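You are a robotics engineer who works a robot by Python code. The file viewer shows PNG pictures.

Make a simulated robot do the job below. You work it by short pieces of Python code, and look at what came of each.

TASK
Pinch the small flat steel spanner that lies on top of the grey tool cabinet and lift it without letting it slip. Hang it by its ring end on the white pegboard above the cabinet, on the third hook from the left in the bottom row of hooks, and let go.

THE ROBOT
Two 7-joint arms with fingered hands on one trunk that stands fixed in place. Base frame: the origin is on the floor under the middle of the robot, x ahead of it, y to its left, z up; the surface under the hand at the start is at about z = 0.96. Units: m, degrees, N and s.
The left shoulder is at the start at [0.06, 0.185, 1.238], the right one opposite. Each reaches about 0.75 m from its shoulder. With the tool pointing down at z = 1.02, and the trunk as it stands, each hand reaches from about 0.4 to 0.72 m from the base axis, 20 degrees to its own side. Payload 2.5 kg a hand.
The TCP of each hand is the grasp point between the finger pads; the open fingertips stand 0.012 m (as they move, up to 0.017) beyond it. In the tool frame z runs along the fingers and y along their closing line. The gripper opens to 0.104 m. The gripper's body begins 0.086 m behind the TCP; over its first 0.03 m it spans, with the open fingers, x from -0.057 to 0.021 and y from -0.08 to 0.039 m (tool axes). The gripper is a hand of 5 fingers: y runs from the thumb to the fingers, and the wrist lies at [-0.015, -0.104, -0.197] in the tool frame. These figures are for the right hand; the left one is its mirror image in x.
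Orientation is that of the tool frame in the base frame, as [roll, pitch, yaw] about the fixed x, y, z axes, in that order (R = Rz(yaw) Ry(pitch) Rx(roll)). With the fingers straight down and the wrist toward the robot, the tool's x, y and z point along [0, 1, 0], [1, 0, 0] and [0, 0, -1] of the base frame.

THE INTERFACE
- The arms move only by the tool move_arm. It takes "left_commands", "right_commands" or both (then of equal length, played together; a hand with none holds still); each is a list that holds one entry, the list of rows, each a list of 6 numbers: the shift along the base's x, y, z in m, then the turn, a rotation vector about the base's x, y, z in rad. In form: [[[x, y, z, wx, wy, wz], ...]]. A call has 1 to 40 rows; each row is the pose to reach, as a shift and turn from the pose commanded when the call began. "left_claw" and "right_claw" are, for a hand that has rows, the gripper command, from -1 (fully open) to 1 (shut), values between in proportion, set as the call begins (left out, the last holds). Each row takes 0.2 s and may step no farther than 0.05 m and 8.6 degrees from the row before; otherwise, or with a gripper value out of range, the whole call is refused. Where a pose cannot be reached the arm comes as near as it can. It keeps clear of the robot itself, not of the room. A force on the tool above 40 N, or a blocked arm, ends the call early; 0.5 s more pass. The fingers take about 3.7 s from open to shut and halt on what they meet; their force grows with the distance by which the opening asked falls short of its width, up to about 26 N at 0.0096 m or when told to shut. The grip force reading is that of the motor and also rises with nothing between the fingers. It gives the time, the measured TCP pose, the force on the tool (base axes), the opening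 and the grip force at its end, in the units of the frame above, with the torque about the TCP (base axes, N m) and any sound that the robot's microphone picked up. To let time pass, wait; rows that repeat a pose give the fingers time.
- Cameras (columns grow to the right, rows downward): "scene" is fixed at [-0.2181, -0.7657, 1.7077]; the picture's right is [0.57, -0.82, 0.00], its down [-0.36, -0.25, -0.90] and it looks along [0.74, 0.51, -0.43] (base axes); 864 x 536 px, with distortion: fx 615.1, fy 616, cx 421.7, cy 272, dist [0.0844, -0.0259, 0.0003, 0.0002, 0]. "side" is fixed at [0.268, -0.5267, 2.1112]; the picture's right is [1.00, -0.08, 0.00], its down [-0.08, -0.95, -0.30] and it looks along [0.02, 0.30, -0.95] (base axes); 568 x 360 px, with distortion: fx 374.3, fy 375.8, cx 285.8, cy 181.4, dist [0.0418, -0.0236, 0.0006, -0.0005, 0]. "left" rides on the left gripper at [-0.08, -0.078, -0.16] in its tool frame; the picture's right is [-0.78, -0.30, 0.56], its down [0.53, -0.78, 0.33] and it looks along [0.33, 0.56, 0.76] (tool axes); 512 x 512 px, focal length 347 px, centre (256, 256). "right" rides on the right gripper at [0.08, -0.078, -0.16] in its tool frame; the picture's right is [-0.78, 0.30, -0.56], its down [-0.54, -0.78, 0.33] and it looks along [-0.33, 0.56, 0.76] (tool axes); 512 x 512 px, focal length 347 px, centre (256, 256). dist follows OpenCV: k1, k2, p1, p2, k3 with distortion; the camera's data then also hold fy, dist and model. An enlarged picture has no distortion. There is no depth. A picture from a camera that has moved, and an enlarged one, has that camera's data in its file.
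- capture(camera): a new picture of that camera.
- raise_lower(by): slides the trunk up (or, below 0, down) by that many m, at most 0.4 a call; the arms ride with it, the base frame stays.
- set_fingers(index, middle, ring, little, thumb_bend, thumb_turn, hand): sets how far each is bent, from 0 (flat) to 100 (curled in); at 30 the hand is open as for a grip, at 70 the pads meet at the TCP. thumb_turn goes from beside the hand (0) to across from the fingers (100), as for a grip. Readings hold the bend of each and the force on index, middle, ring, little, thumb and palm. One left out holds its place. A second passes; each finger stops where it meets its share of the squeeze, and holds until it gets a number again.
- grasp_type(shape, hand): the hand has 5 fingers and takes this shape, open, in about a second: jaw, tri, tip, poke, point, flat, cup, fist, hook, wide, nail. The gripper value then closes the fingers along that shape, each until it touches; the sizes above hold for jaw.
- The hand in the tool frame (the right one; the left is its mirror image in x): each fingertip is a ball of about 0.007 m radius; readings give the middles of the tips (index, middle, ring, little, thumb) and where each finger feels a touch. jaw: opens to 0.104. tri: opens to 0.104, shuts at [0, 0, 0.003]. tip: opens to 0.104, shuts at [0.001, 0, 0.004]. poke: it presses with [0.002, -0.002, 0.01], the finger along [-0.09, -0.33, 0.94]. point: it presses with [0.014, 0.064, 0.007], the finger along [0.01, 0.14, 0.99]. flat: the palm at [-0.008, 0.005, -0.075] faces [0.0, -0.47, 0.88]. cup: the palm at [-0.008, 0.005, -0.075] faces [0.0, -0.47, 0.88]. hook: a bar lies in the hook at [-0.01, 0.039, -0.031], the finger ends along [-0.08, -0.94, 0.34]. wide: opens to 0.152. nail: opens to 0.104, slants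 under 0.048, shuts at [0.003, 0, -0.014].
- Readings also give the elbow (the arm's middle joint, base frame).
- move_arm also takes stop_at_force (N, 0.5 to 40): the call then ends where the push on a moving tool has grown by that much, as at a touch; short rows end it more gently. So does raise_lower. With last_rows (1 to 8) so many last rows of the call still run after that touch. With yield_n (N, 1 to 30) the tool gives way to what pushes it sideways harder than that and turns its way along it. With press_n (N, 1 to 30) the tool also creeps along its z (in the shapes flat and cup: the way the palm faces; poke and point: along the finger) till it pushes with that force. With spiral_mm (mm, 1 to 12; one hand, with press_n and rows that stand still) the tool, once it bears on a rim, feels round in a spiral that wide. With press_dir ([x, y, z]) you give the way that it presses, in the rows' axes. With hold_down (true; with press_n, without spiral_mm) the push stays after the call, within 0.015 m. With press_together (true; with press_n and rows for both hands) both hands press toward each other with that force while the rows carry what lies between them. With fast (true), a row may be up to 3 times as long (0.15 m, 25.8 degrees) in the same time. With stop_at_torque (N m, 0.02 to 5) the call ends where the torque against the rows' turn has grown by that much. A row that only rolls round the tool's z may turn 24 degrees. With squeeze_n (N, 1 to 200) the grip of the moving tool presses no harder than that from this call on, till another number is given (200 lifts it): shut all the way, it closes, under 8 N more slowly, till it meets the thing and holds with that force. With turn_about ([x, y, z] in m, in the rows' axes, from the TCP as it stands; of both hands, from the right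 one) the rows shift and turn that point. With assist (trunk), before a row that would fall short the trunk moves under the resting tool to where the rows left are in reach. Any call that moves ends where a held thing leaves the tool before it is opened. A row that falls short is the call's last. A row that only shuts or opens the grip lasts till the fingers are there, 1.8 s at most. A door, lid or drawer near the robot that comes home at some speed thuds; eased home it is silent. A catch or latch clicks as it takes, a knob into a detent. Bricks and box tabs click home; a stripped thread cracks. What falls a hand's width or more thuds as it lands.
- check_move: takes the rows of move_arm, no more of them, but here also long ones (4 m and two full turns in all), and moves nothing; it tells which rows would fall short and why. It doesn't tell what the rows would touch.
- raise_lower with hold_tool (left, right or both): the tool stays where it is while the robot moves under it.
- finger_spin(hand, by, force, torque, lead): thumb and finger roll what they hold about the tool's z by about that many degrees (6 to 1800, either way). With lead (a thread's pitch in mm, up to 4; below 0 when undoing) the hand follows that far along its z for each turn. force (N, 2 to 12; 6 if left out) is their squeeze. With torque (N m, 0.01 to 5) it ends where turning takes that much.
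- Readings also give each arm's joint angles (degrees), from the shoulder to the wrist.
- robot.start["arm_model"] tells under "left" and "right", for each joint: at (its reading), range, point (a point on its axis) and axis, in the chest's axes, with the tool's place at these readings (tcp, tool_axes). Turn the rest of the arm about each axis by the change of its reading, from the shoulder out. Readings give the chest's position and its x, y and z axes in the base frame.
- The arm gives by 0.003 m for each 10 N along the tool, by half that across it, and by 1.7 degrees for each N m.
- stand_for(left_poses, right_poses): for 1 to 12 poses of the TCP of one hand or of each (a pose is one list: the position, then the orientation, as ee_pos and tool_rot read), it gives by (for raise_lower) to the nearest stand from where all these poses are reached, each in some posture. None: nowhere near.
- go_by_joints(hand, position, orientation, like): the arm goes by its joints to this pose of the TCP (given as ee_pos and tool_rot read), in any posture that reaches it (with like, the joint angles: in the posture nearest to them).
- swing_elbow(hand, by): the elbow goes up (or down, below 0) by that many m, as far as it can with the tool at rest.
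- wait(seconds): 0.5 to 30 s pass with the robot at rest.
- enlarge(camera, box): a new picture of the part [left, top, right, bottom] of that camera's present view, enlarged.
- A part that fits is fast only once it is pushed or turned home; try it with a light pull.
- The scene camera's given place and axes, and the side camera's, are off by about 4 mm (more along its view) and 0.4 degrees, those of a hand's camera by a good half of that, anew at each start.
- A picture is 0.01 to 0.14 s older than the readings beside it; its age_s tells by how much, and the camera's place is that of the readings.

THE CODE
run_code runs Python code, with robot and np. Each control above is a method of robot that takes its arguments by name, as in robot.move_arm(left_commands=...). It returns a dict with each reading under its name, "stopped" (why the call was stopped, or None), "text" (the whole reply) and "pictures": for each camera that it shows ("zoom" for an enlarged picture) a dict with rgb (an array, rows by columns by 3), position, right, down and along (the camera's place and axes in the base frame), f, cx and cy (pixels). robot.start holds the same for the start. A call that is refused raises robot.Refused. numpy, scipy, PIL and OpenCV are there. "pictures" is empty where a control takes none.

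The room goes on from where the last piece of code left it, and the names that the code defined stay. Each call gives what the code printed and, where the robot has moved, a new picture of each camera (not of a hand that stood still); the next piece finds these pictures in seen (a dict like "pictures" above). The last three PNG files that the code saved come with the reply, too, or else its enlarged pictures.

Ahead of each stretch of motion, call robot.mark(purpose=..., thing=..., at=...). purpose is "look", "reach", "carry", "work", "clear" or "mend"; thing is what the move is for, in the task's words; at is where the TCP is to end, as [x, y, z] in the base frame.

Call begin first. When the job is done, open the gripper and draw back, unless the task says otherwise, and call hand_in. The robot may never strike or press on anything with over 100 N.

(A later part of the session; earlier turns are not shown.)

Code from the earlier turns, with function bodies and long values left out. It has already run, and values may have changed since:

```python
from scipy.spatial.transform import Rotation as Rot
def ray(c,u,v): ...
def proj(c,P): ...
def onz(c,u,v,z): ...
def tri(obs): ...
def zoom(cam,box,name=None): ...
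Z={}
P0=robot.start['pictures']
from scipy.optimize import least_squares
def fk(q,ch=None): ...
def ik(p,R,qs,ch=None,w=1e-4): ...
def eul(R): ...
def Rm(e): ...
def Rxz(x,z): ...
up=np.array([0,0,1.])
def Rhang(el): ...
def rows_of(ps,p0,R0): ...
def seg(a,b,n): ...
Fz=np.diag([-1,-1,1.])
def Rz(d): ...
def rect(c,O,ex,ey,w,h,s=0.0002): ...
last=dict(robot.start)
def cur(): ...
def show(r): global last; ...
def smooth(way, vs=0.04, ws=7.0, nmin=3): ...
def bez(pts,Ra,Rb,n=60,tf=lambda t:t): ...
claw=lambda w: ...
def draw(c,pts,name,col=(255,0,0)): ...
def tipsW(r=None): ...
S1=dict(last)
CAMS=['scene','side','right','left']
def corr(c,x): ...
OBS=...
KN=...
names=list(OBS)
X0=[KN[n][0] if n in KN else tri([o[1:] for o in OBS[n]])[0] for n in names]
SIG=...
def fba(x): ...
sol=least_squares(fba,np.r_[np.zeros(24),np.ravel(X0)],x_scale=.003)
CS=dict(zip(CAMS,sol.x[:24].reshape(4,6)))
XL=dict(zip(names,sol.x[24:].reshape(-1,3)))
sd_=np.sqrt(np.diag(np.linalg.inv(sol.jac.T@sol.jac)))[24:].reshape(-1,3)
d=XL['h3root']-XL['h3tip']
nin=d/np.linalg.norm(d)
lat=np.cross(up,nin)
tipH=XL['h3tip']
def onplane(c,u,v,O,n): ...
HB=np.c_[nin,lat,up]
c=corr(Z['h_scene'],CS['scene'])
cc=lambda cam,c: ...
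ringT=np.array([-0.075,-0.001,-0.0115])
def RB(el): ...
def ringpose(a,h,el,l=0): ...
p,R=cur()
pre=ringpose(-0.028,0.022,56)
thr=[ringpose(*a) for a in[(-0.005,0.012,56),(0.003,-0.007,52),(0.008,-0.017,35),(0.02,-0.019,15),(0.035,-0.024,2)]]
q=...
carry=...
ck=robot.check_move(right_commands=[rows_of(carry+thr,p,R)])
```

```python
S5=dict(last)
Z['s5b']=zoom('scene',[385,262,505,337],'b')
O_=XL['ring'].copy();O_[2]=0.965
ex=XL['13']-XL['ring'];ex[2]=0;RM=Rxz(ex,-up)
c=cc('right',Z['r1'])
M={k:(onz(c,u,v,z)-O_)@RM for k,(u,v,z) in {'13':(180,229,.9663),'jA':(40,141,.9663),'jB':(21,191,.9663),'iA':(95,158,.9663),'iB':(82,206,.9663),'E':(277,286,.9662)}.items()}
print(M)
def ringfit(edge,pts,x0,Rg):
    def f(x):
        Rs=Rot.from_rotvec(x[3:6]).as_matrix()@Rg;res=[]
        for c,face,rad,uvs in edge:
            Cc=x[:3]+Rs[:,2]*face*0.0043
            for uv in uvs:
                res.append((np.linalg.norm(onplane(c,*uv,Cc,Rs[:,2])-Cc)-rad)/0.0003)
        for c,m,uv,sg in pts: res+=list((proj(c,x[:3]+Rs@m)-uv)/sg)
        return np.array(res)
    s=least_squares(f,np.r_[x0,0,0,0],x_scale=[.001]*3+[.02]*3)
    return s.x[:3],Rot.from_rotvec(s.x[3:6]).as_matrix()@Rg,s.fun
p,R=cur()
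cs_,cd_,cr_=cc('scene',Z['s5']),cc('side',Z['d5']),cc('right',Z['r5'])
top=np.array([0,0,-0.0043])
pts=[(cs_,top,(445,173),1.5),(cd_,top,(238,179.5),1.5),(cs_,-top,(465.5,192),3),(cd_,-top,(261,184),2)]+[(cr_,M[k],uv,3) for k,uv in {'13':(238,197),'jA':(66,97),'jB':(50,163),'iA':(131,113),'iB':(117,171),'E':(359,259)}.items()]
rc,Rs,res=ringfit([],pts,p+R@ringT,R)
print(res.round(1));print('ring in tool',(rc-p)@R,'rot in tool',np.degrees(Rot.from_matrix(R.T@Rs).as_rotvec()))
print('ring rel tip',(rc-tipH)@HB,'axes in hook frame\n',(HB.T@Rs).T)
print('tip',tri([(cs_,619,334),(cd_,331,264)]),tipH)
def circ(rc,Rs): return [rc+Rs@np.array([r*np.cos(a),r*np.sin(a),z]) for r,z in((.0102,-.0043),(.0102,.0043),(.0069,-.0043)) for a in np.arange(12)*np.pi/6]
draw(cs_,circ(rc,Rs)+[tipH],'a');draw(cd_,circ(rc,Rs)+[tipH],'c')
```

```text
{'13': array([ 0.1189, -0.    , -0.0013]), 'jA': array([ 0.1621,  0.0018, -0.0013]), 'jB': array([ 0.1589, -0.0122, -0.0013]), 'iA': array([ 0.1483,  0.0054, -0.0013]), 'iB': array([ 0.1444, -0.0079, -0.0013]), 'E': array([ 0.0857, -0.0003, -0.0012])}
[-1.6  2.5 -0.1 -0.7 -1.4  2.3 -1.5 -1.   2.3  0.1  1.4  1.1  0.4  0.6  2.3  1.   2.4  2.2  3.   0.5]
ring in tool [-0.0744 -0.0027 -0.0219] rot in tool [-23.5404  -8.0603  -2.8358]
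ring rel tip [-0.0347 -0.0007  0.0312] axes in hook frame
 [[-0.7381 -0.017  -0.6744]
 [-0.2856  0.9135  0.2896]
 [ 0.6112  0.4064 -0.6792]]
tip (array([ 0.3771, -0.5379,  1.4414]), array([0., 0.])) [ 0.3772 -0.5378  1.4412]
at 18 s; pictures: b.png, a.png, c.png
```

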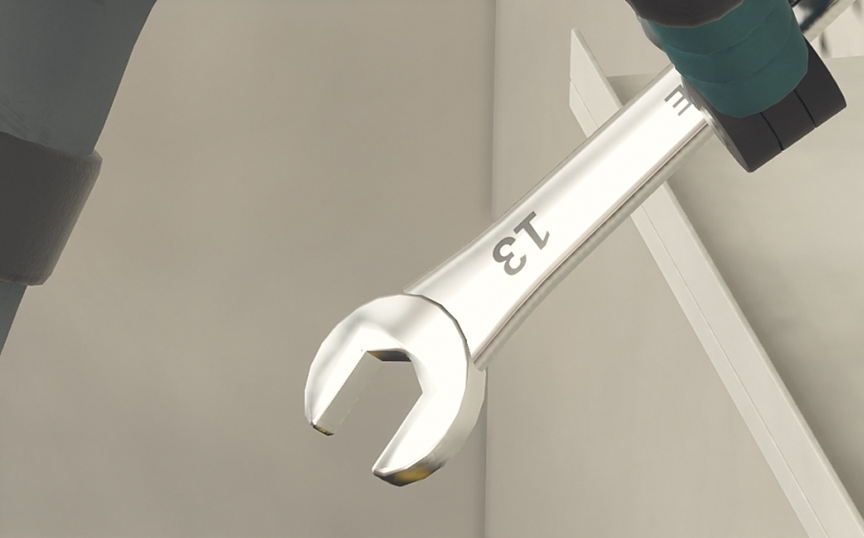

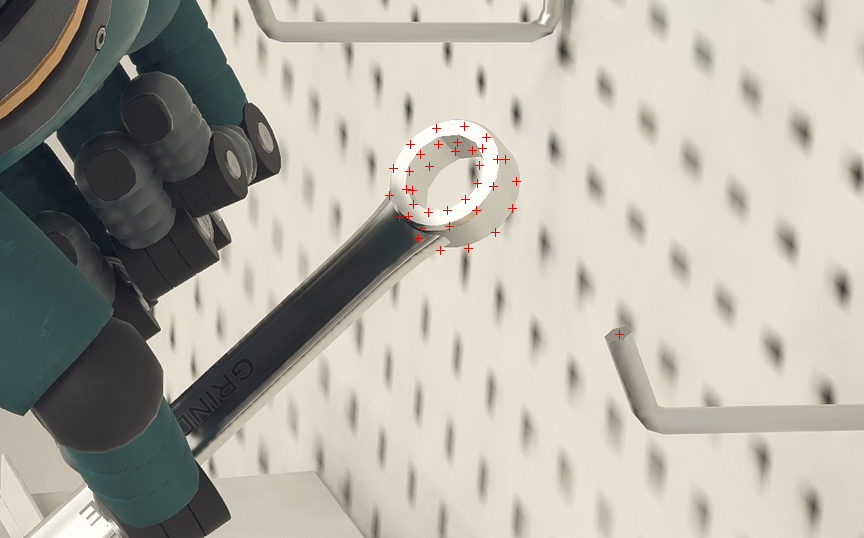

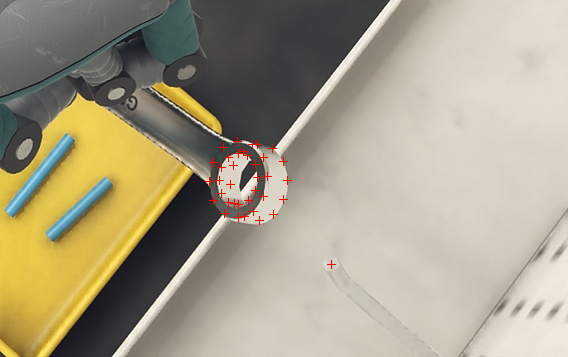

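```python
rc=tri([(cs_,445,173),(cd_,238,179.5)])[0]-Rs@top
ringT=(rc-p)@R;Rin=R.T@Rs;print(ringT)
def Rx(d): return Rot.from_euler('x',d,degrees=True).as_matrix()
def ringpose(a,h,el,l=0,res=0):
    Rt=RB(el)@Rx(res)@Rin.T;return (tipH+a*nin+h*up+l*lat-Rt@ringT,Rt)
for rs in(0,-6,-12):
  for el in (56,50):
    ps=[ringpose(*a,res=rs) for a in[(-0.005,0.012,el),(0.003,-0.007,el-3),(0.008,-0.017,35),(0.02,-0.019,15),(0.035,-0.024,2)]]
    ck=robot.check_move(right_commands=[rows_of(ps,p,R)]);print(rs,el,ck['text'].split('\n')[0])
    q=np.array(last['right_joint angles'])
    for pp,RR in ps:
        q,e=ik(pp,RR,q,w=1e-2);print('   ',q.round(0),round(e,3),fk(q)[2][3].round(2),fk(q)[2][5].round(2))
```

```text
[-0.075  -0.003  -0.0224]
0 56 every row is in reach
    [  -4.  131.   33.   51.  113. -103.  -60.] 0.0 [ 0.09 -0.38  1.42] [ 0.26 -0.45  1.6 ]
    [  1. 126.  31.  62. 109. -98. -56.] 0.0 [ 0.07 -0.4   1.4 ] [ 0.26 -0.45  1.58]
    [ 15. 109.  28.  89.  86. -89. -47.] 0.0 [ 0.05 -0.44  1.34] [ 0.23 -0.42  1.51]
    [ 18.  87.  35. 105.  57. -85. -51.] 0.0 [ 0.08 -0.46  1.24] [ 0.23 -0.42  1.44]
    [ 14.  74.  38. 109.  42. -73. -57.] 0.0 [ 0.09 -0.45  1.18] [ 0.24 -0.43  1.39]
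0 50 every row is in reach
    [  3. 127.  31.  63. 108. -97. -56.] 0.0 [ 0.07 -0.4   1.41] [ 0.25 -0.44  1.59]
    [  7. 121.  29.  72. 103. -93. -52.] 0.0 [ 0.06 -0.41  1.39] [ 0.25 -0.44  1.56]
    [ 17. 110.  26.  89.  87. -88. -47.] 0.0 [ 0.05 -0.44  1.34] [ 0.23 -0.42  1.51]
    [ 19.  87.  33. 105.  57. -85. -51.] 0.0 [ 0.08 -0.46  1.24] [ 0.23 -0.42  1.44]
    [ 15.  74.  37. 109.  41. -73. -58.] 0.0 [ 0.09 -0.45  1.18] [ 0.24 -0.43  1.39]
-6 56 every row is in reach
    [  -2.  129.   34.   50.  115. -102.  -62.] 0.0 [ 0.08 -0.39  1.42] [ 0.24 -0.46  1.6 ]
    [  2. 123.  32.  61. 111. -98. -58.] 0.0 [ 0.07 -0.41  1.4 ] [ 0.24 -0.46  1.58]
    [ 17. 105.  32.  87.  87. -90. -52.] 0.0 [ 0.05 -0.44  1.32] [ 0.22 -0.44  1.51]
    [ 17.  83.  40. 103.  61. -84. -58.] 0.0 [ 0.08 -0.46  1.22] [ 0.22 -0.44  1.44]
    [ 14.  72.  42. 107.  49. -72. -66.] 0.0 [ 0.09 -0.45  1.17] [ 0.23 -0.45  1.39]
-6 50 every row is in reach
    [  4. 124.  33.  62. 110. -97. -58.] 0.0 [ 0.06 -0.4   1.4 ] [ 0.23 -0.45  1.59]
    [  8. 118.  31.  71. 105. -93. -56.] 0.0 [ 0.06 -0.42  1.38] [ 0.23 -0.45  1.56]
    [ 19. 106.  29.  87.  88. -89. -52.] 0.0 [ 0.05 -0.44  1.32] [ 0.22 -0.44  1.51]
    [ 19.  83.  38. 103.  61. -84. -58.] 0.0 [ 0.08 -0.46  1.22] [ 0.22 -0.44  1.44]
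    [ 15.  71.  42. 107.  48. -72. -66.] 0.0 [ 0.09 -0.45  1.17] [ 0.23 -0.45  1.39]
-12 56 every row is in reach
    [  -1.  127.   36.   49.  118. -102.  -64.] 0.0 [ 0.08 -0.4   1.41] [ 0.23 -0.48  1.6 ]
    [  3. 120.  34.  59. 113. -97. -61.] 0.0 [ 0.07 -0.41  1.39] [ 0.23 -0.48  1.57]
    [ 17. 101.  36.  86.  89. -91. -56.] 0.0 [ 0.06 -0.45  1.3 ] [ 0.21 -0.46  1.51]
    [ 17.  81.  44. 101.  66. -84. -65.] 0.0 [ 0.08 -0.45  1.21] [ 0.21 -0.45  1.44]
    [ 14.  70.  46. 104.  57. -71. -74.] 0.0 [ 0.09 -0.44  1.17] [ 0.22 -0.47  1.39]
-12 50 every row is in reach
    [  6. 122.  34.  61. 112. -97. -61.] 0.0 [ 0.06 -0.41  1.39] [ 0.22 -0.47  1.58]
    [ 10. 116.  32.  69. 107. -93. -59.] 0.0 [ 0.06 -0.42  1.37] [ 0.22 -0.47  1.55]
    [ 19. 102.  32.  86.  90. -90. -56.] 0.0 [ 0.05 -0.45  1.31] [ 0.21 -0.46  1.51]
    [ 19.  81.  42. 101.  66. -84. -65.] 0.0 [ 0.08 -0.45  1.21] [ 0.21 -0.45  1.44]
    [ 16.  69.  45. 104.  56. -72. -75.] 0.0 [ 0.1  -0.44  1.16] [ 0.22 -0.47  1.39]
at 18 s; pictures: scene, side
```

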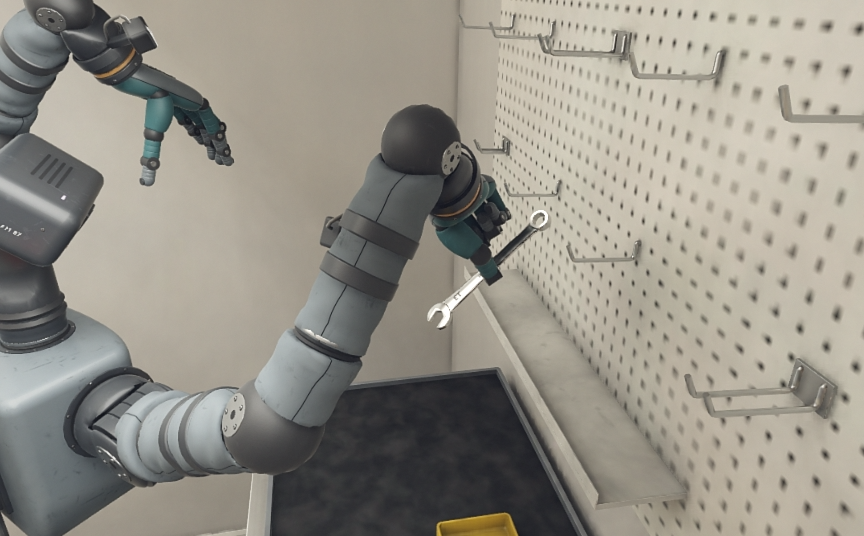

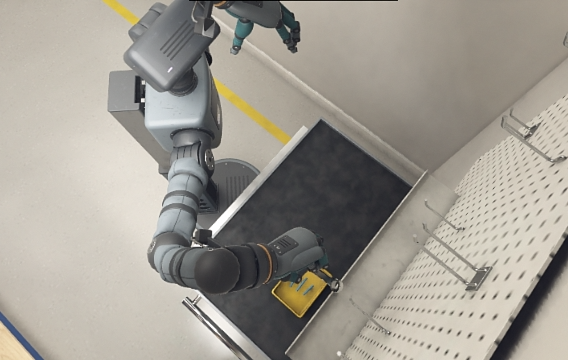

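```python
tg=ringpose(-0.0055,0.012,54,res=-2)
way=bez([rc,tipH-0.012*nin+0.024*up,tg[0]+tg[1]@ringT],R,tg[1],tf=lambda t:t/0.9)
way=[(a-b@ringT,b) for a,b in way]
path=smooth(way,vs=0.007,ws=4)
print(len(path))
robot.mark(purpose='carry',thing='ring end of the spanner onto the third hook',at=[float(v) for v in tg[0]])
show(robot.move_arm(right_commands=[rows_of(path,p,R)]))
def look(n):
    global cs_,cd_,cr_
    Z['r%d'%n]=zoom('right',[75,190,315,430],'a');Z['s%d'%n]=zoom('scene',[510,205,654,295]);Z['d%d'%n]=zoom('side',[310,275,405,335])
    cs_,cd_,cr_=cc('scene',Z['s%d'%n]),cc('side',Z['d%d'%n]),cc('right',Z['r%d'%n])
    p,R=cur();rc=p+R@ringT;Rs=R@Rin
    print('predicted ring rel tip',(rc-tipH)@HB,'axis',Rs[:,2]@HB,'top px',proj(cs_,rc+Rs@top),proj(cd_,rc+Rs@top))
    pts=circ(rc,Rs);draw(cs_,pts[:12],'b');draw(cd_,pts[:12],'c')
look(6)
```

```text
10
stopped: None
  time 20.3
  right_ee_pos [0.332, -0.4953, 1.3968]
  right_tool_rot [-161.2, 28.7, 130.4]
  right_ft_force [-0.3, -0.6, -0.3]
  right_wrist_torque [0.0, -0.01, 0.0]
  right_opening 0.0047
  right_gripper_force 6.0
  right_shape nail
  right_bend [75.0, 100.0, 100.0, 100.0, 50.0, 100.0]
  right_finger forces [6.3, 0.0, 0.0, 0.0, 5.7, 0.0]
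  right_fingertips [[0.0038, 0.0084, -0.0125], [-0.0095, -0.0028, -0.0591], [-0.0247, -0.0043, -0.0656], [-0.0363, -0.0057, -0.0704], [0.0021, -0.0139, -0.0137]]
  right_touch [[0.0028, 0.0034, -0.0106], None, None, None, [0.0009, -0.0095, -0.007]]
  right_joint angles [0.6, 128.7, 32.2, 56.6, 112.1, -100.7, -58.2]
  right_elbow [0.0746, -0.3892, 1.4168]
  right joints allow a turn about the tool's z of [150.0, -20.0]
  trunk travel left (down, up) [-0.793, 0.057]
  chest position [0.0022, -0.0028, 1.2381]
  chest axes [[1.0, 0.0, -0.0018], [0.0, 1.0, 0.0025], [0.0018, -0.0025, 1.0]]
predicted ring rel tip [-0.0068 -0.0019  0.0111] axis [ 0.5905  0.0381 -0.8061] top px [316.5975 178.4901] [219.8872 129.0771]
at 20 s; pictures: scene, right, side, a.png, b.png, c.png
```

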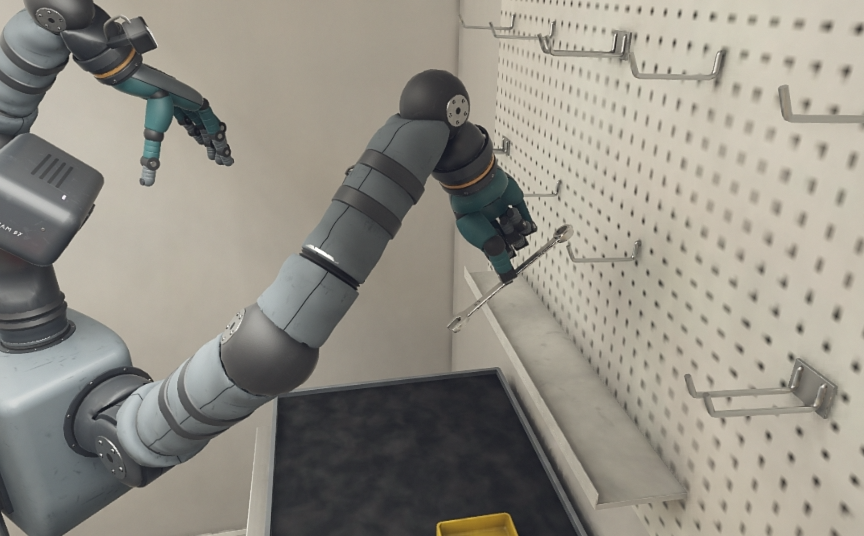

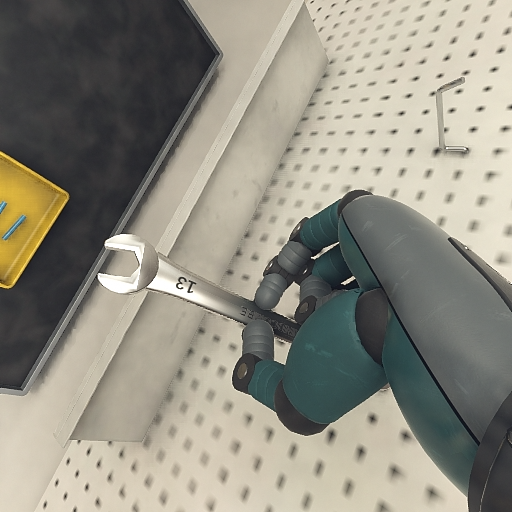

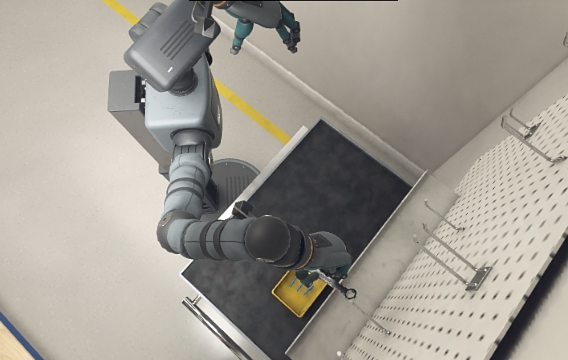

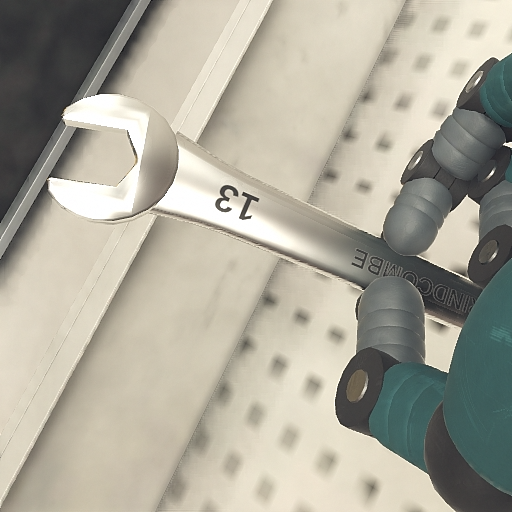

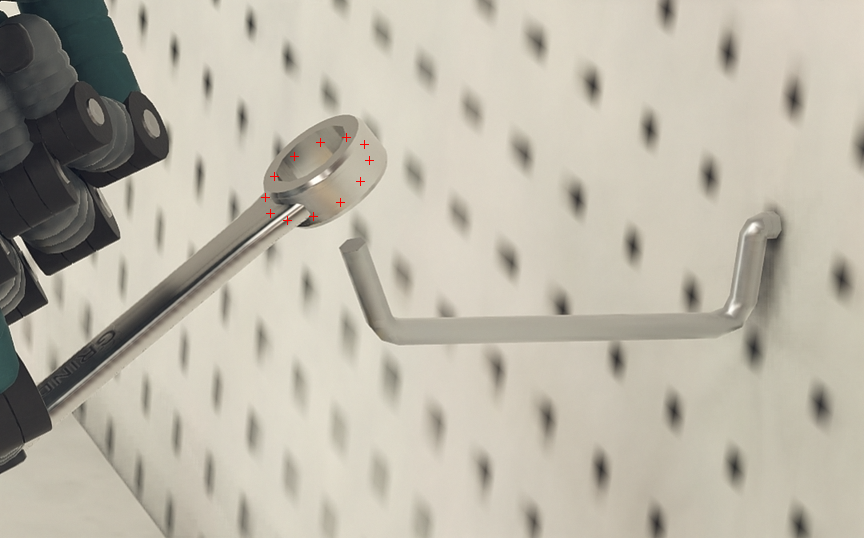

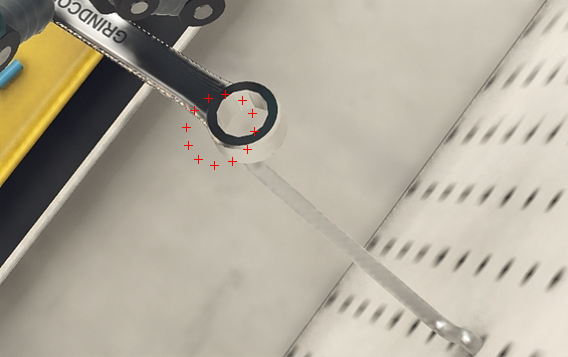

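```python
def refit(s_top,d_top,hand,extra=[]):
    global ringT,Rin,rc,Rs,p,R
    p,R=cur()
    pts=[(cs_,top,s_top,1.0),(cd_,top,d_top,1.0)]+extra+[(cr_,M[k],uv,5) for k,uv in hand.items()]
    rc,Rs,res=ringfit([],pts,p+R@ringT,R@Rin)
    t,e=tri([(cs_,*s_top),(cd_,*d_top)]);rc=t-Rs@top
    ringT=(rc-p)@R;Rin=R.T@Rs
    print(res.round(1),e);print('ring in tool',ringT,'rot in tool',np.degrees(Rot.from_matrix(Rin).as_rotvec()))
    print('ring rel tip',(rc-tipH)@HB,'axes in hook frame\n',(HB.T@Rs).T)
refit((311,157),(242,113.5),{'13':(237,204),'jA':(63,117),'jB':(49,179),'iA':(128,130),'iB':(115,185),'E':(360,260)},[(cs_,-top,(339,184),3),(cd_,-top,(251,131),2)])
```

```text
[ 0.4 -0.3 -0.6 -0.7 -0.2  2.3 -0.4 -0.8  0.7 -0.1  0.5  0.4  0.   0.3  0.8  0.1  1.2  1.   1.1 -0.1] [0.0002 0.0002]
ring in tool [-0.0769  0.0032 -0.025 ] rot in tool [-13.4012 -11.3662  -4.227 ]
ring rel tip [-0.0048  0.0046  0.0124] axes in hook frame
 [[-0.7795 -0.0472 -0.6247]
 [ 0.0483  0.9896 -0.1352]
 [ 0.6246 -0.1355 -0.7691]]
at 20 s; pictures: none, as the robot has not moved
```

```python
def shifts(pts):
    return [[float(v) for v in tipH+HB@np.array(a)-rc]+[0,0,0] for a in pts]
show(robot.move_arm(right_commands=[shifts([(-0.0047,0.003,0.012),(-0.0043,0.001,0.0105),(-0.0036,0.0002,0.0085),(-0.003,0.0002,0.0068)])]))
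look(7)
```

```text
stopped: None
  time 21.6
  right_ee_pos [0.3316, -0.4999, 1.3927]
  right_tool_rot [-161.2, 28.7, 130.4]
  right_ft_force [0.6, 0.2, -1.3]
  right_wrist_torque [0.0, 0.0, -0.02]
  right_opening 0.0047
  right_gripper_force 6.0
  right_shape nail
  right_bend [75.0, 100.0, 100.0, 100.0, 50.0, 100.0]
  right_finger forces [6.3, 0.0, 0.1, 0.0, 5.6, 0.1]
  right_fingertips [[0.0038, 0.0084, -0.0125], [-0.0095, -0.0028, -0.0591], [-0.0247, -0.0043, -0.0656], [-0.0363, -0.0057, -0.0704], [0.0021, -0.0139, -0.0137]]
  right_touch [[0.0033, 0.0044, -0.0113], None, None, None, [0.0014, -0.0093, -0.0071]]
  right_joint angles [1.6, 127.4, 31.7, 58.2, 111.3, -100.4, -58.0]
  right_elbow [0.0695, -0.3942, 1.4081]
  right joints allow a turn about the tool's z of [150.0, -20.0]
  trunk travel left (down, up) [-0.793, 0.057]
  chest position [0.0022, -0.0027, 1.2381]
  chest axes [[1.0, 0.0, -0.0019], [0.0, 1.0, 0.0024], [0.0019, -0.0024, 1.0]]
predicted ring rel tip [-0.0018  0.0011  0.0083] axis [ 0.6246 -0.1355 -0.7691] top px [332.5361 184.1153] [239.9745 130.2178]
at 22 s; pictures: scene, right, side, a.png, b.png, c.png
```

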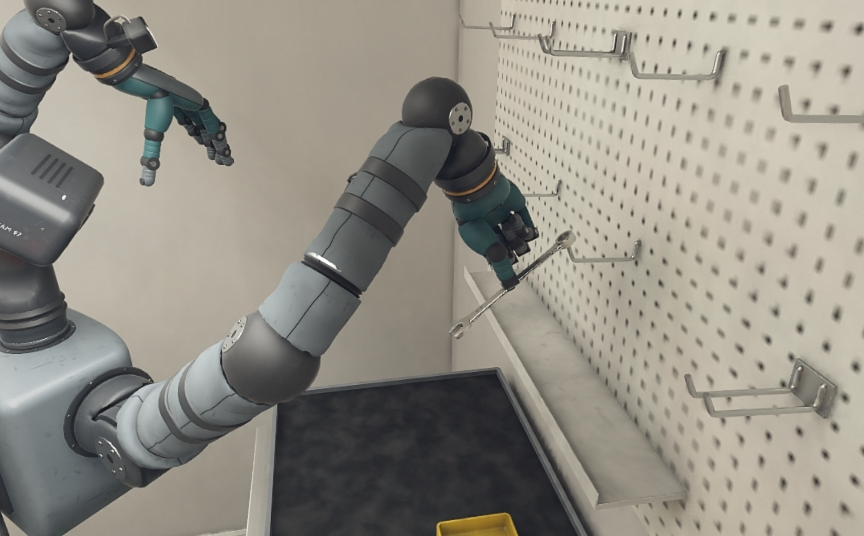

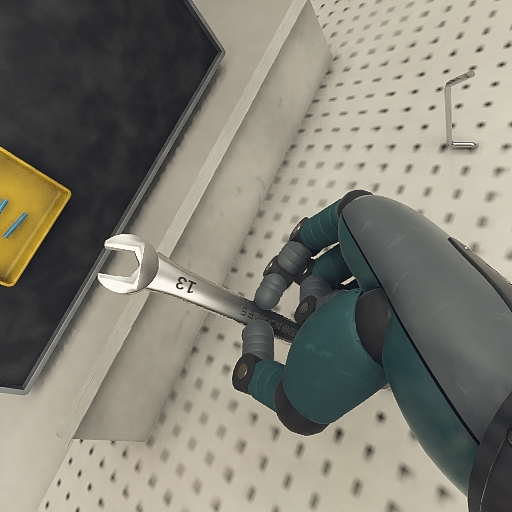

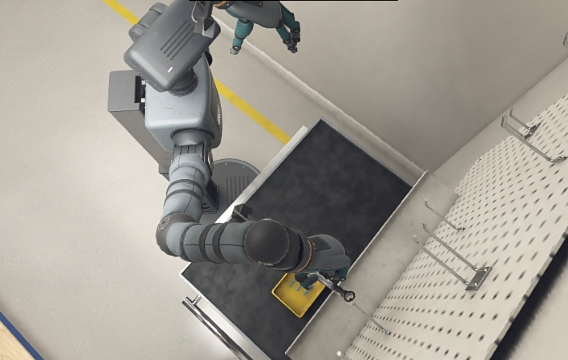

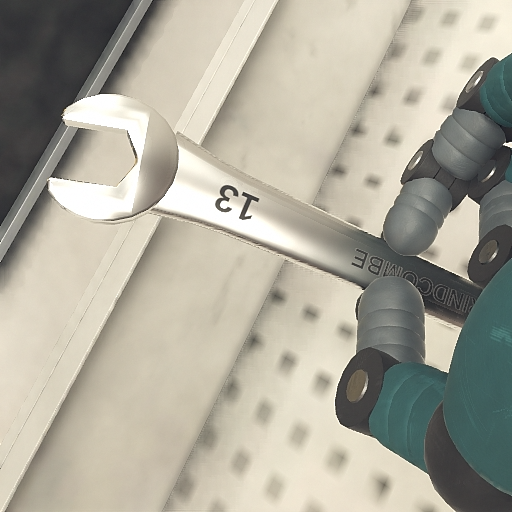

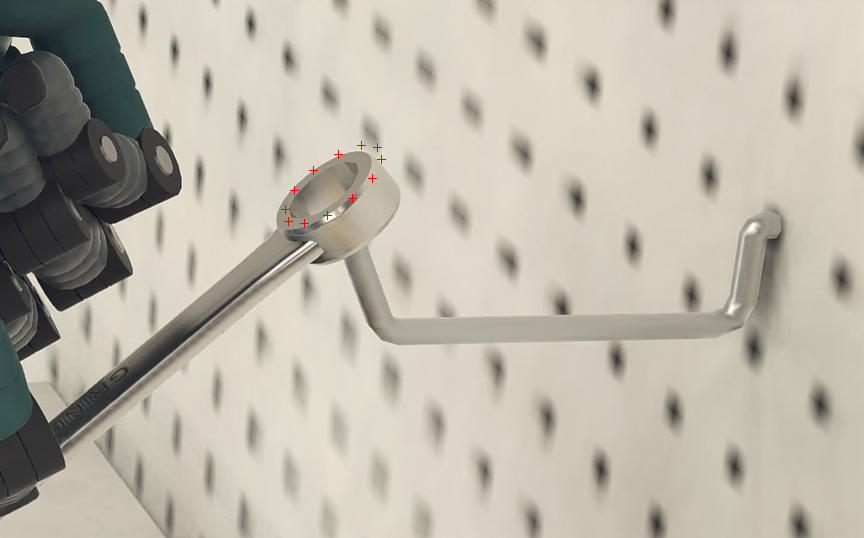

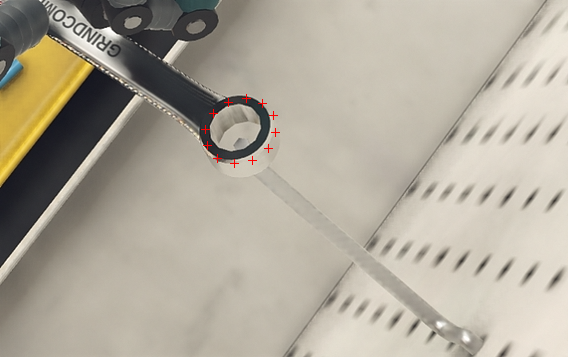

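```python
H6={'13':(237,204),'jA':(63,117),'jB':(49,179),'iA':(128,130),'iB':(115,185),'E':(360,260)}
refit((324,192),(235.5,128),H6)
def arc(pts):
    # (along hook, sideways, up, tilt change in deg: >0 swings the spanner toward hanging)
    out=[]
    for a,l,h,de in pts:
        w=-lat*np.radians(de);dR=Rot.from_rotvec(w).as_matrix()
        out.append([float(v) for v in np.r_[tipH+HB@np.array([a,l,h])-dR@(rc-p)-p,w]])
    return out
print((Rot.from_rotvec(-lat*np.radians(10)).as_matrix()@Rs[:,2])@HB)
rows=arc([(-0.002,0.0002,0.0048,0),(-0.0007,0.0002,0.002,0),(0.0006,0.0001,-0.001,0),(0.002,0,-0.0042,1),(0.0034,0,-0.0075,2.5),(0.0047,0,-0.0105,4.5),(0.0056,0,-0.0125,6)])
show(robot.move_arm(right_commands=[rows],stop_at_force=3))
look(8)
```

```text
[ 0.3  0.5 -0.7 -1.   0.8  0.3  0.5  0.1 -0.4 -0.2  0.8  0.2  1.2  0.8  1.3  0.8] [0.0002 0.0002]
ring in tool [-0.075   0.0026 -0.0243] rot in tool [ -6.3854 -10.3624  -3.1356]
ring rel tip [-0.0033  0.0004  0.007 ] axes in hook frame
 [[-0.7911 -0.0344 -0.6107]
 [ 0.1307  0.9659 -0.2237]
 [ 0.5975 -0.2568 -0.7596]]
[ 0.7203 -0.2568 -0.6443]
stopped: None
  time 23.4
  right_ee_pos [0.3415, -0.5086, 1.3669]
  right_tool_rot [-161.8, 34.8, 130.1]
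  right_ft_force [-0.1, -1.3, -1.0]
  right_wrist_torque [0.01, -0.01, -0.02]
  right_opening 0.0051
  right_gripper_force 5.9
  right_shape nail
  right_bend [75.0, 100.0, 100.0, 100.0, 50.0, 100.0]
  right_finger forces [6.6, 0.0, 0.0, 0.1, 6.2, 0.1]
  right_fingertips [[0.0038, 0.0084, -0.0125], [-0.0095, -0.0028, -0.0591], [-0.0247, -0.0043, -0.0656], [-0.0363, -0.0057, -0.0704], [0.0034, -0.0136, -0.0139]]
  right_touch [[0.0027, 0.0039, -0.0115], None, None, None, [-0.0012, -0.008, -0.0066]]
  right_joint angles [8.8, 119.7, 28.8, 72.1, 103.6, -94.2, -53.4]
  right_elbow [0.0551, -0.4157, 1.3784]
  right joints allow a turn about the tool's z of [160.0, -40.0]
  trunk travel left (down, up) [-0.793, 0.057]
  chest position [0.0022, -0.0028, 1.2381]
  chest axes [[1.0, 0.0, -0.0019], [0.0, 1.0, 0.0025], [0.0019, -0.0025, 1.0]]
predicted ring rel tip [ 0.0036  0.0013 -0.0132] axis [ 0.6752 -0.2569 -0.6915] top px [346.5077 290.9917] [243.5883 140.9617]
at 23 s; pictures: scene, right, side, a.png, b.png, c.png
```

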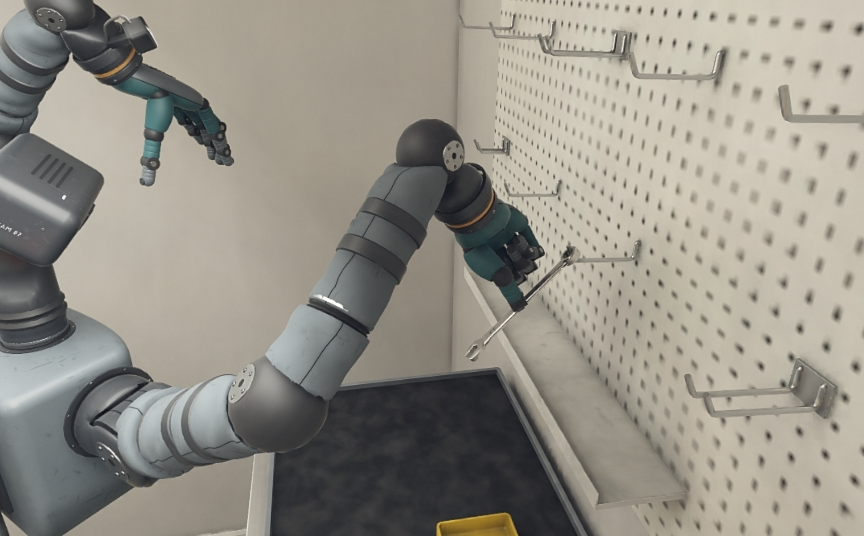

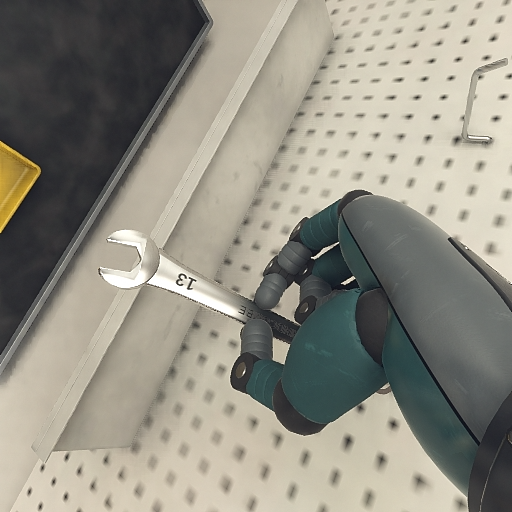

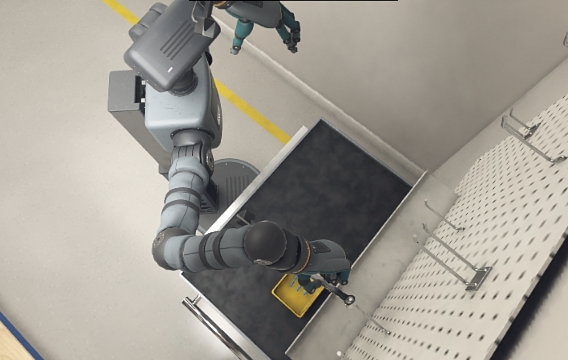

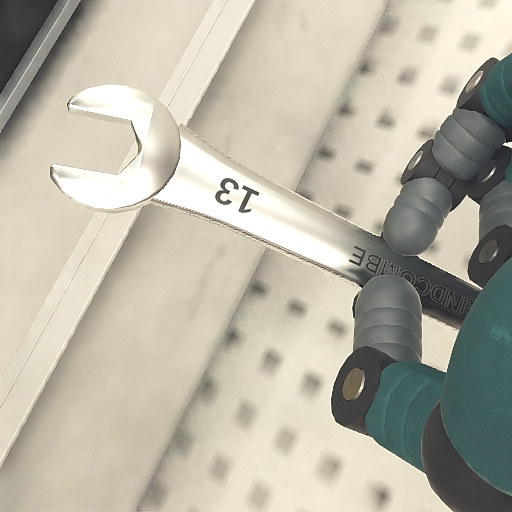

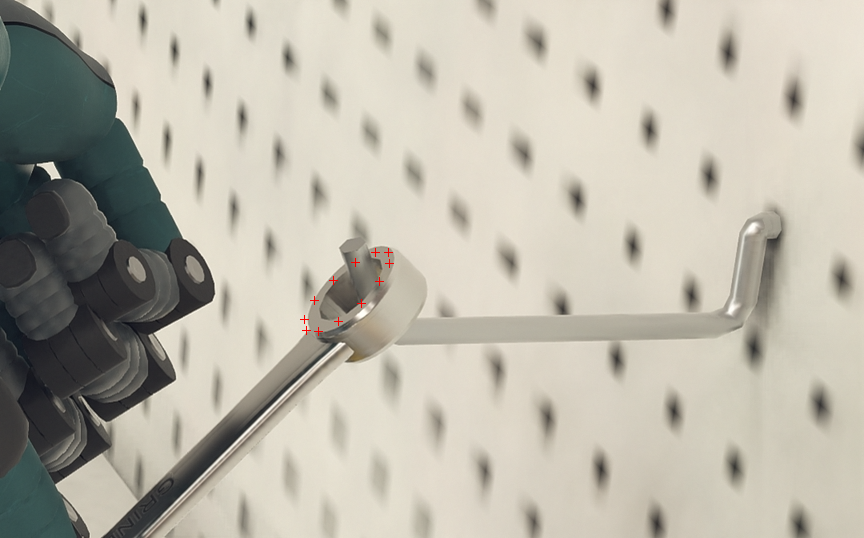

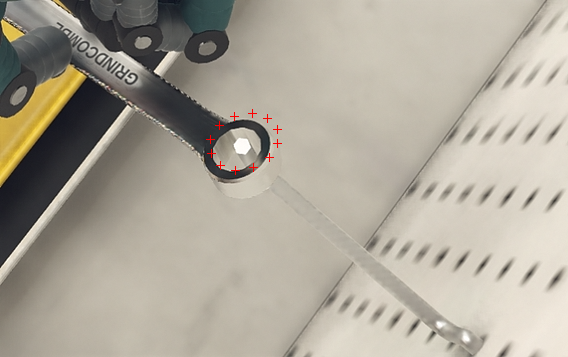

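```python
refit((350,293),(237,151),{'13':(237,198),'jA':(67,104),'jB':(51,167),'iA':(131,121),'iB':(118,176),'E':(357,257)},[(cs_,-top,(383,316),3),(cd_,-top,(249,168),2)])
el=np.degrees(np.arctan2(-Rs[2,2],Rs[:,2]@nin));print(el)
plan=[(0.0058,-0.0005,-0.0140,41),(0.0070,0,-0.0155,38),(0.0086,0,-0.0168,34),(0.0106,0,-0.0177,29.5),(0.0130,0,-0.0183,25),(0.0158,0,-0.0186,21.5),(0.018,0,-0.0188,19)]
rows=arc([(a,l,h,el-e) for a,l,h,e in plan]);print(np.array(rows))
print(robot.check_move(right_commands=[rows])['text'])
```

```text
[ 1.5  0.1 -1.1 -2.1 -0.6  2.2 -0.9 -1.4  1.2  0.3  0.9  0.6  0.2  0.4  1.2  0.1  1.2  1.   2.   0.9] [0.0005 0.0005]
ring in tool [-0.0756 -0.0002 -0.0243] rot in tool [-15.7779 -10.8668  -2.1147]
ring rel tip [ 0.0034 -0.0014 -0.0122] axes in hook frame
 [[-0.7076 -0.0064 -0.7066]
 [ 0.0649  0.9951 -0.074 ]
 [ 0.7037 -0.0982 -0.7037]]
45.002825265932
[[ 0.0055 -0.0042 -0.0051 -0.0492 -0.0496  0.    ]
 [ 0.0092 -0.0072 -0.0089 -0.0861 -0.0868  0.    ]
 [ 0.0138 -0.0117 -0.0129 -0.1353 -0.1363  0.    ]
 [ 0.0192 -0.0171 -0.0165 -0.1906 -0.1921  0.    ]
 [ 0.025  -0.0229 -0.0193 -0.2459 -0.2478  0.    ]
 [ 0.0303 -0.0281 -0.021  -0.289  -0.2912  0.    ]
 [ 0.0342 -0.032  -0.022  -0.3197 -0.3221  0.    ]]
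every row is in reach
right fingertips at the last pose, as now bent (base frame): [[0.379, -0.526, 1.347], [0.359, -0.498, 1.382], [0.36, -0.499, 1.399], [0.361, -0.501, 1.411], [0.359, -0.535, 1.351]]
at 23 s; pictures: scene, side
```

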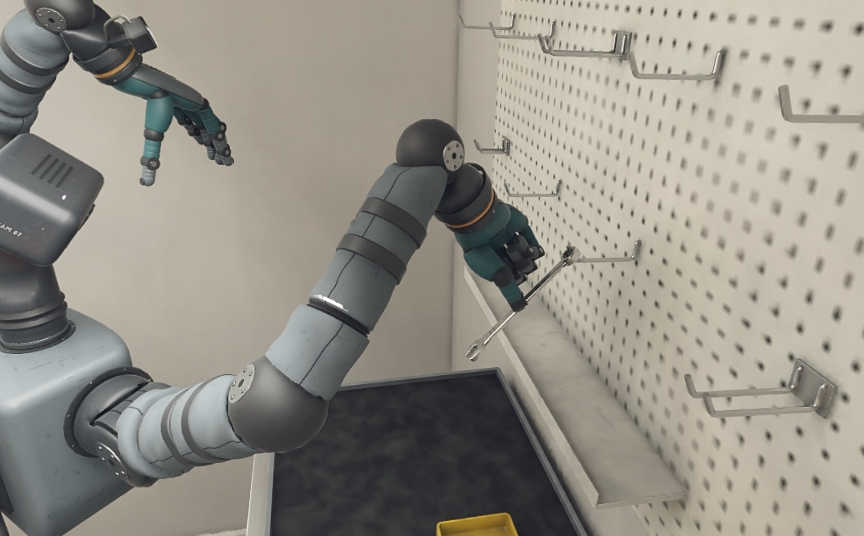

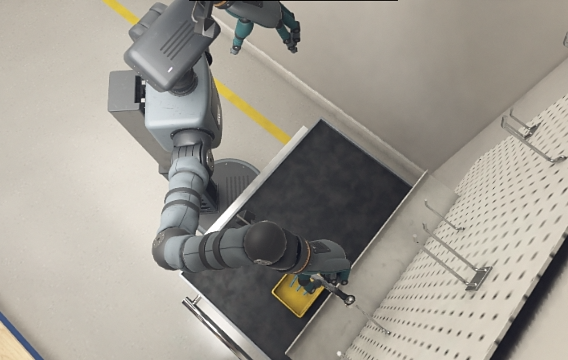

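```python
plan=[(0.0058,-0.0005,-0.0140,41),(0.0070,0,-0.0155,38),(0.0086,0,-0.0168,34),(0.0106,0,-0.0177,29.5),(0.0130,0,-0.0183,25),(0.016,0,-0.0186,20),(0.0195,0,-0.0189,15),(0.0235,0,-0.0192,10),(0.027,0,-0.0196,6),(0.030,0,-0.0202,3),(0.031,0,-0.0206,2)]
rows=arc([(a,l,h,el-e) for a,l,h,e in plan])
ck=robot.check_move(right_commands=[rows]);print(ck['text'])
if 'every row' in ck['text']:
    robot.mark(purpose='carry',thing='ring end of the spanner along the third hook',at=[float(v) for v in p+rows[-1][:3]])
    show(robot.move_arm(right_commands=[rows],stop_at_force=3.5))
    look(9)
```

```text
every row is in reach
right fingertips at the last pose, as now bent (base frame): [[0.405, -0.552, 1.341], [0.379, -0.517, 1.364], [0.376, -0.515, 1.381], [0.374, -0.514, 1.393], [0.384, -0.56, 1.342]]
stopped: None
  time 27.5
  right_ee_pos [0.4019, -0.5677, 1.3413]
  right_tool_rot [-176.9, 77.1, 116.5]
  right_ft_force [-0.7, -0.1, -0.6]
  right_wrist_torque [0.0, 0.01, -0.03]
  right_opening 0.0052
  right_gripper_force 5.8
  right_shape nail
  right_bend [75.0, 100.0, 100.0, 100.0, 50.0, 100.0]
  right_finger forces [6.6, 0.1, 0.0, 0.0, 6.4, 0.1]
  right_fingertips [[0.003, 0.0084, -0.0129], [-0.0095, -0.0028, -0.0591], [-0.0247, -0.0043, -0.0656], [-0.0382, -0.0052, -0.0704], [0.0034, -0.0136, -0.0139]]
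  right_touch [[0.0022, 0.0035, -0.011], None, None, None, [-0.001, -0.009, -0.0069]]
  right_joint angles [30.2, 69.8, 31.3, 107.6, 42.7, -82.0, -65.1]
  right_elbow [0.117, -0.4446, 1.1716]
  right joints allow a turn about the tool's z of [120.0, -190.0]
  trunk travel left (down, up) [-0.793, 0.057]
  chest position [0.0035, -0.0034, 1.2379]
  chest axes [[1.0, 0.0, -0.0021], [0.0, 1.0, 0.0027], [0.0021, -0.0027, 1.0]]
predicted ring rel tip [ 0.0325 -0.0006 -0.0208] axis [ 0.9941 -0.1022 -0.0374] top px [486.8592 336.5067] [307.4472 211.8814]
at 28 s; pictures: scene, right, side, a.png, b.png, c.png
```

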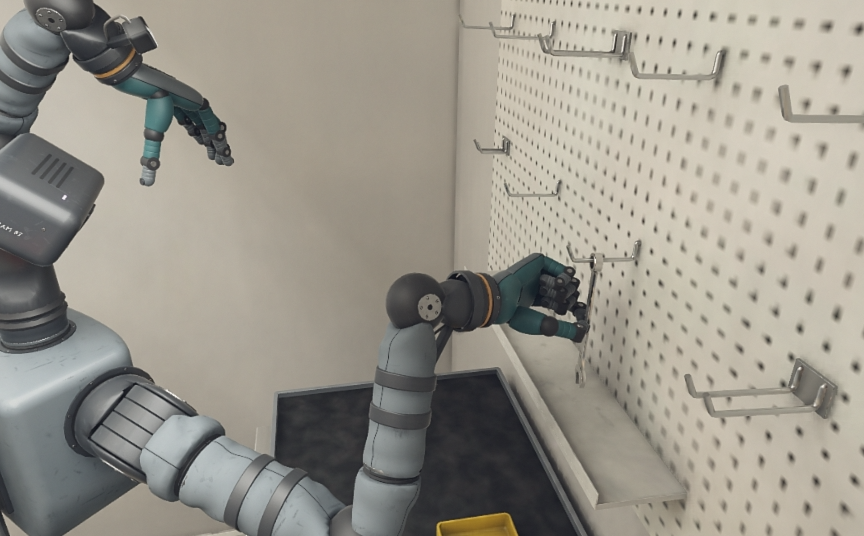

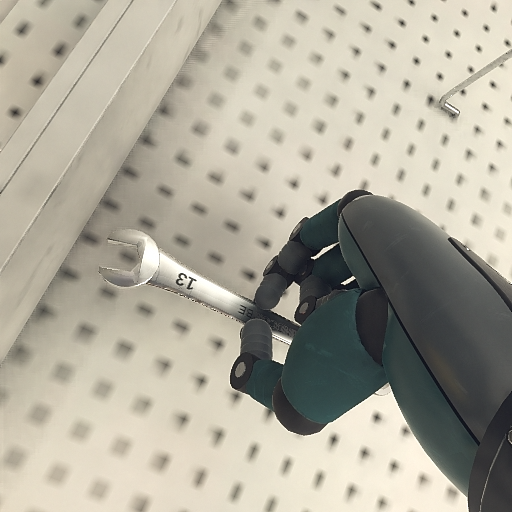

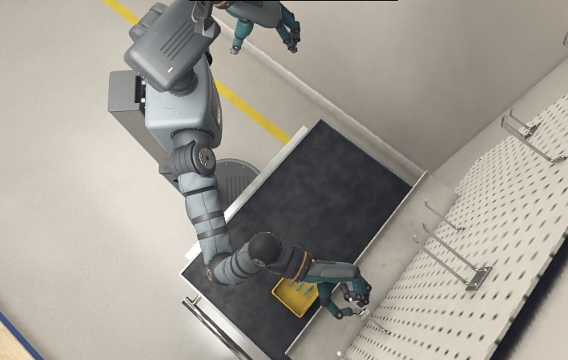

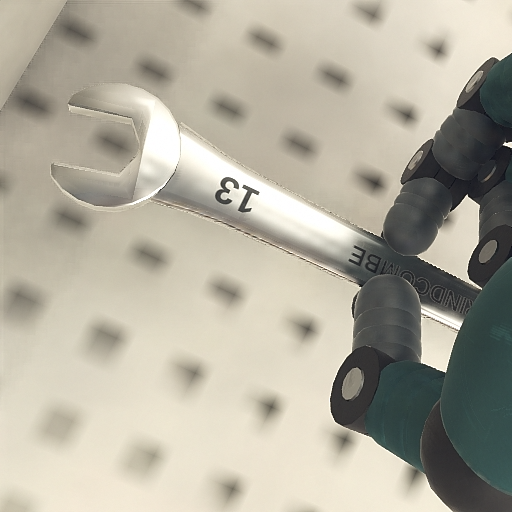

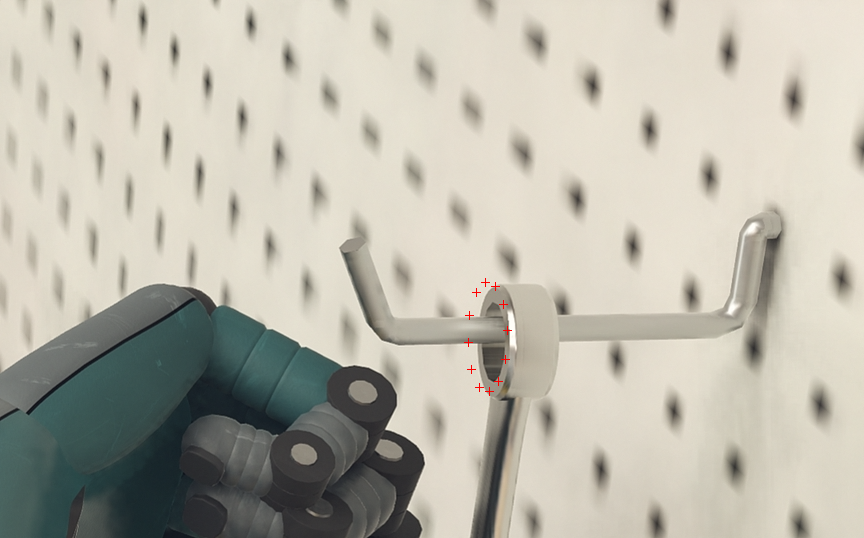

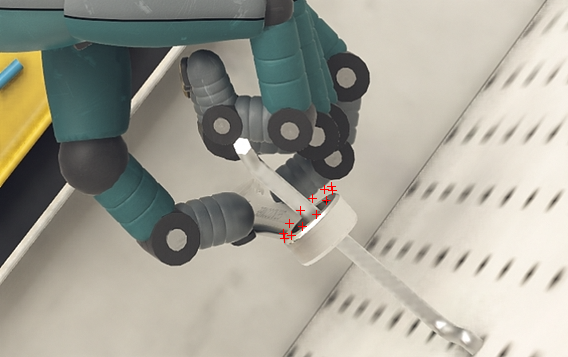

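```python
p,R=cur()
r=robot.move_arm(right_commands=[[[0,0,-0.0012,0,0,0],[0,0,-0.0022,0,0,0]]]);print(r['stopped'],r['right_ee_pos'],r['right_ft_force'])
robot.mark(purpose='clear',thing='small flat steel spanner',at=[float(v) for v in r['right_ee_pos']])
show(robot.move_arm(right_commands=[[[0]*6]],right_claw=claw(0.040)))
look(10)
```

```text
None [0.403, -0.5675, 1.34] [0.1, 0.8, -0.2]
stopped: None
  time 29.9
  right_ee_pos [0.403, -0.5676, 1.3396]
  right_tool_rot [-176.9, 77.1, 116.5]
  right_ft_force [-0.7, 0.4, -0.2]
  right_mean force [0.02, -0.05, 0.18]
  right_wrist_torque [-0.02, 0.02, -0.01]
  right_opening 0.0406
  right_gripper_force 0.2
  right_shape nail
  right_bend [64.0, 93.0, 96.0, 97.0, 43.0, 100.0]
  right_finger forces [0.0, 0.0, 0.0, 0.0, 0.0, 0.0]
  right_fingertips [[0.0016, 0.0262, -0.0145], [-0.0092, -0.0041, -0.0483], [-0.025, -0.0076, -0.0553], [-0.0363, -0.0088, -0.0625], [0.0012, -0.0278, -0.0155]]
  right_joint angles [29.8, 69.3, 31.7, 107.8, 42.4, -82.1, -65.3]
  right_elbow [0.1168, -0.4441, 1.1739]
  right joints allow a turn about the tool's z of [120.0, -190.0]
  trunk travel left (down, up) [-0.793, 0.057]
  chest position [0.0034, -0.0032, 1.2379]
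  chest axes [[1.0, 0.0, -0.002], [0.0, 1.0, 0.0025], [0.002, -0.0025, 1.0]]
predicted ring rel tip [ 0.0332  0.0003 -0.0225] axis [ 0.9941 -0.1022 -0.0374] top px [487.4895 342.6717] [310.0205 211.0564]
at 30 s; pictures: scene, right, side, a.png, b.png, c.png
```

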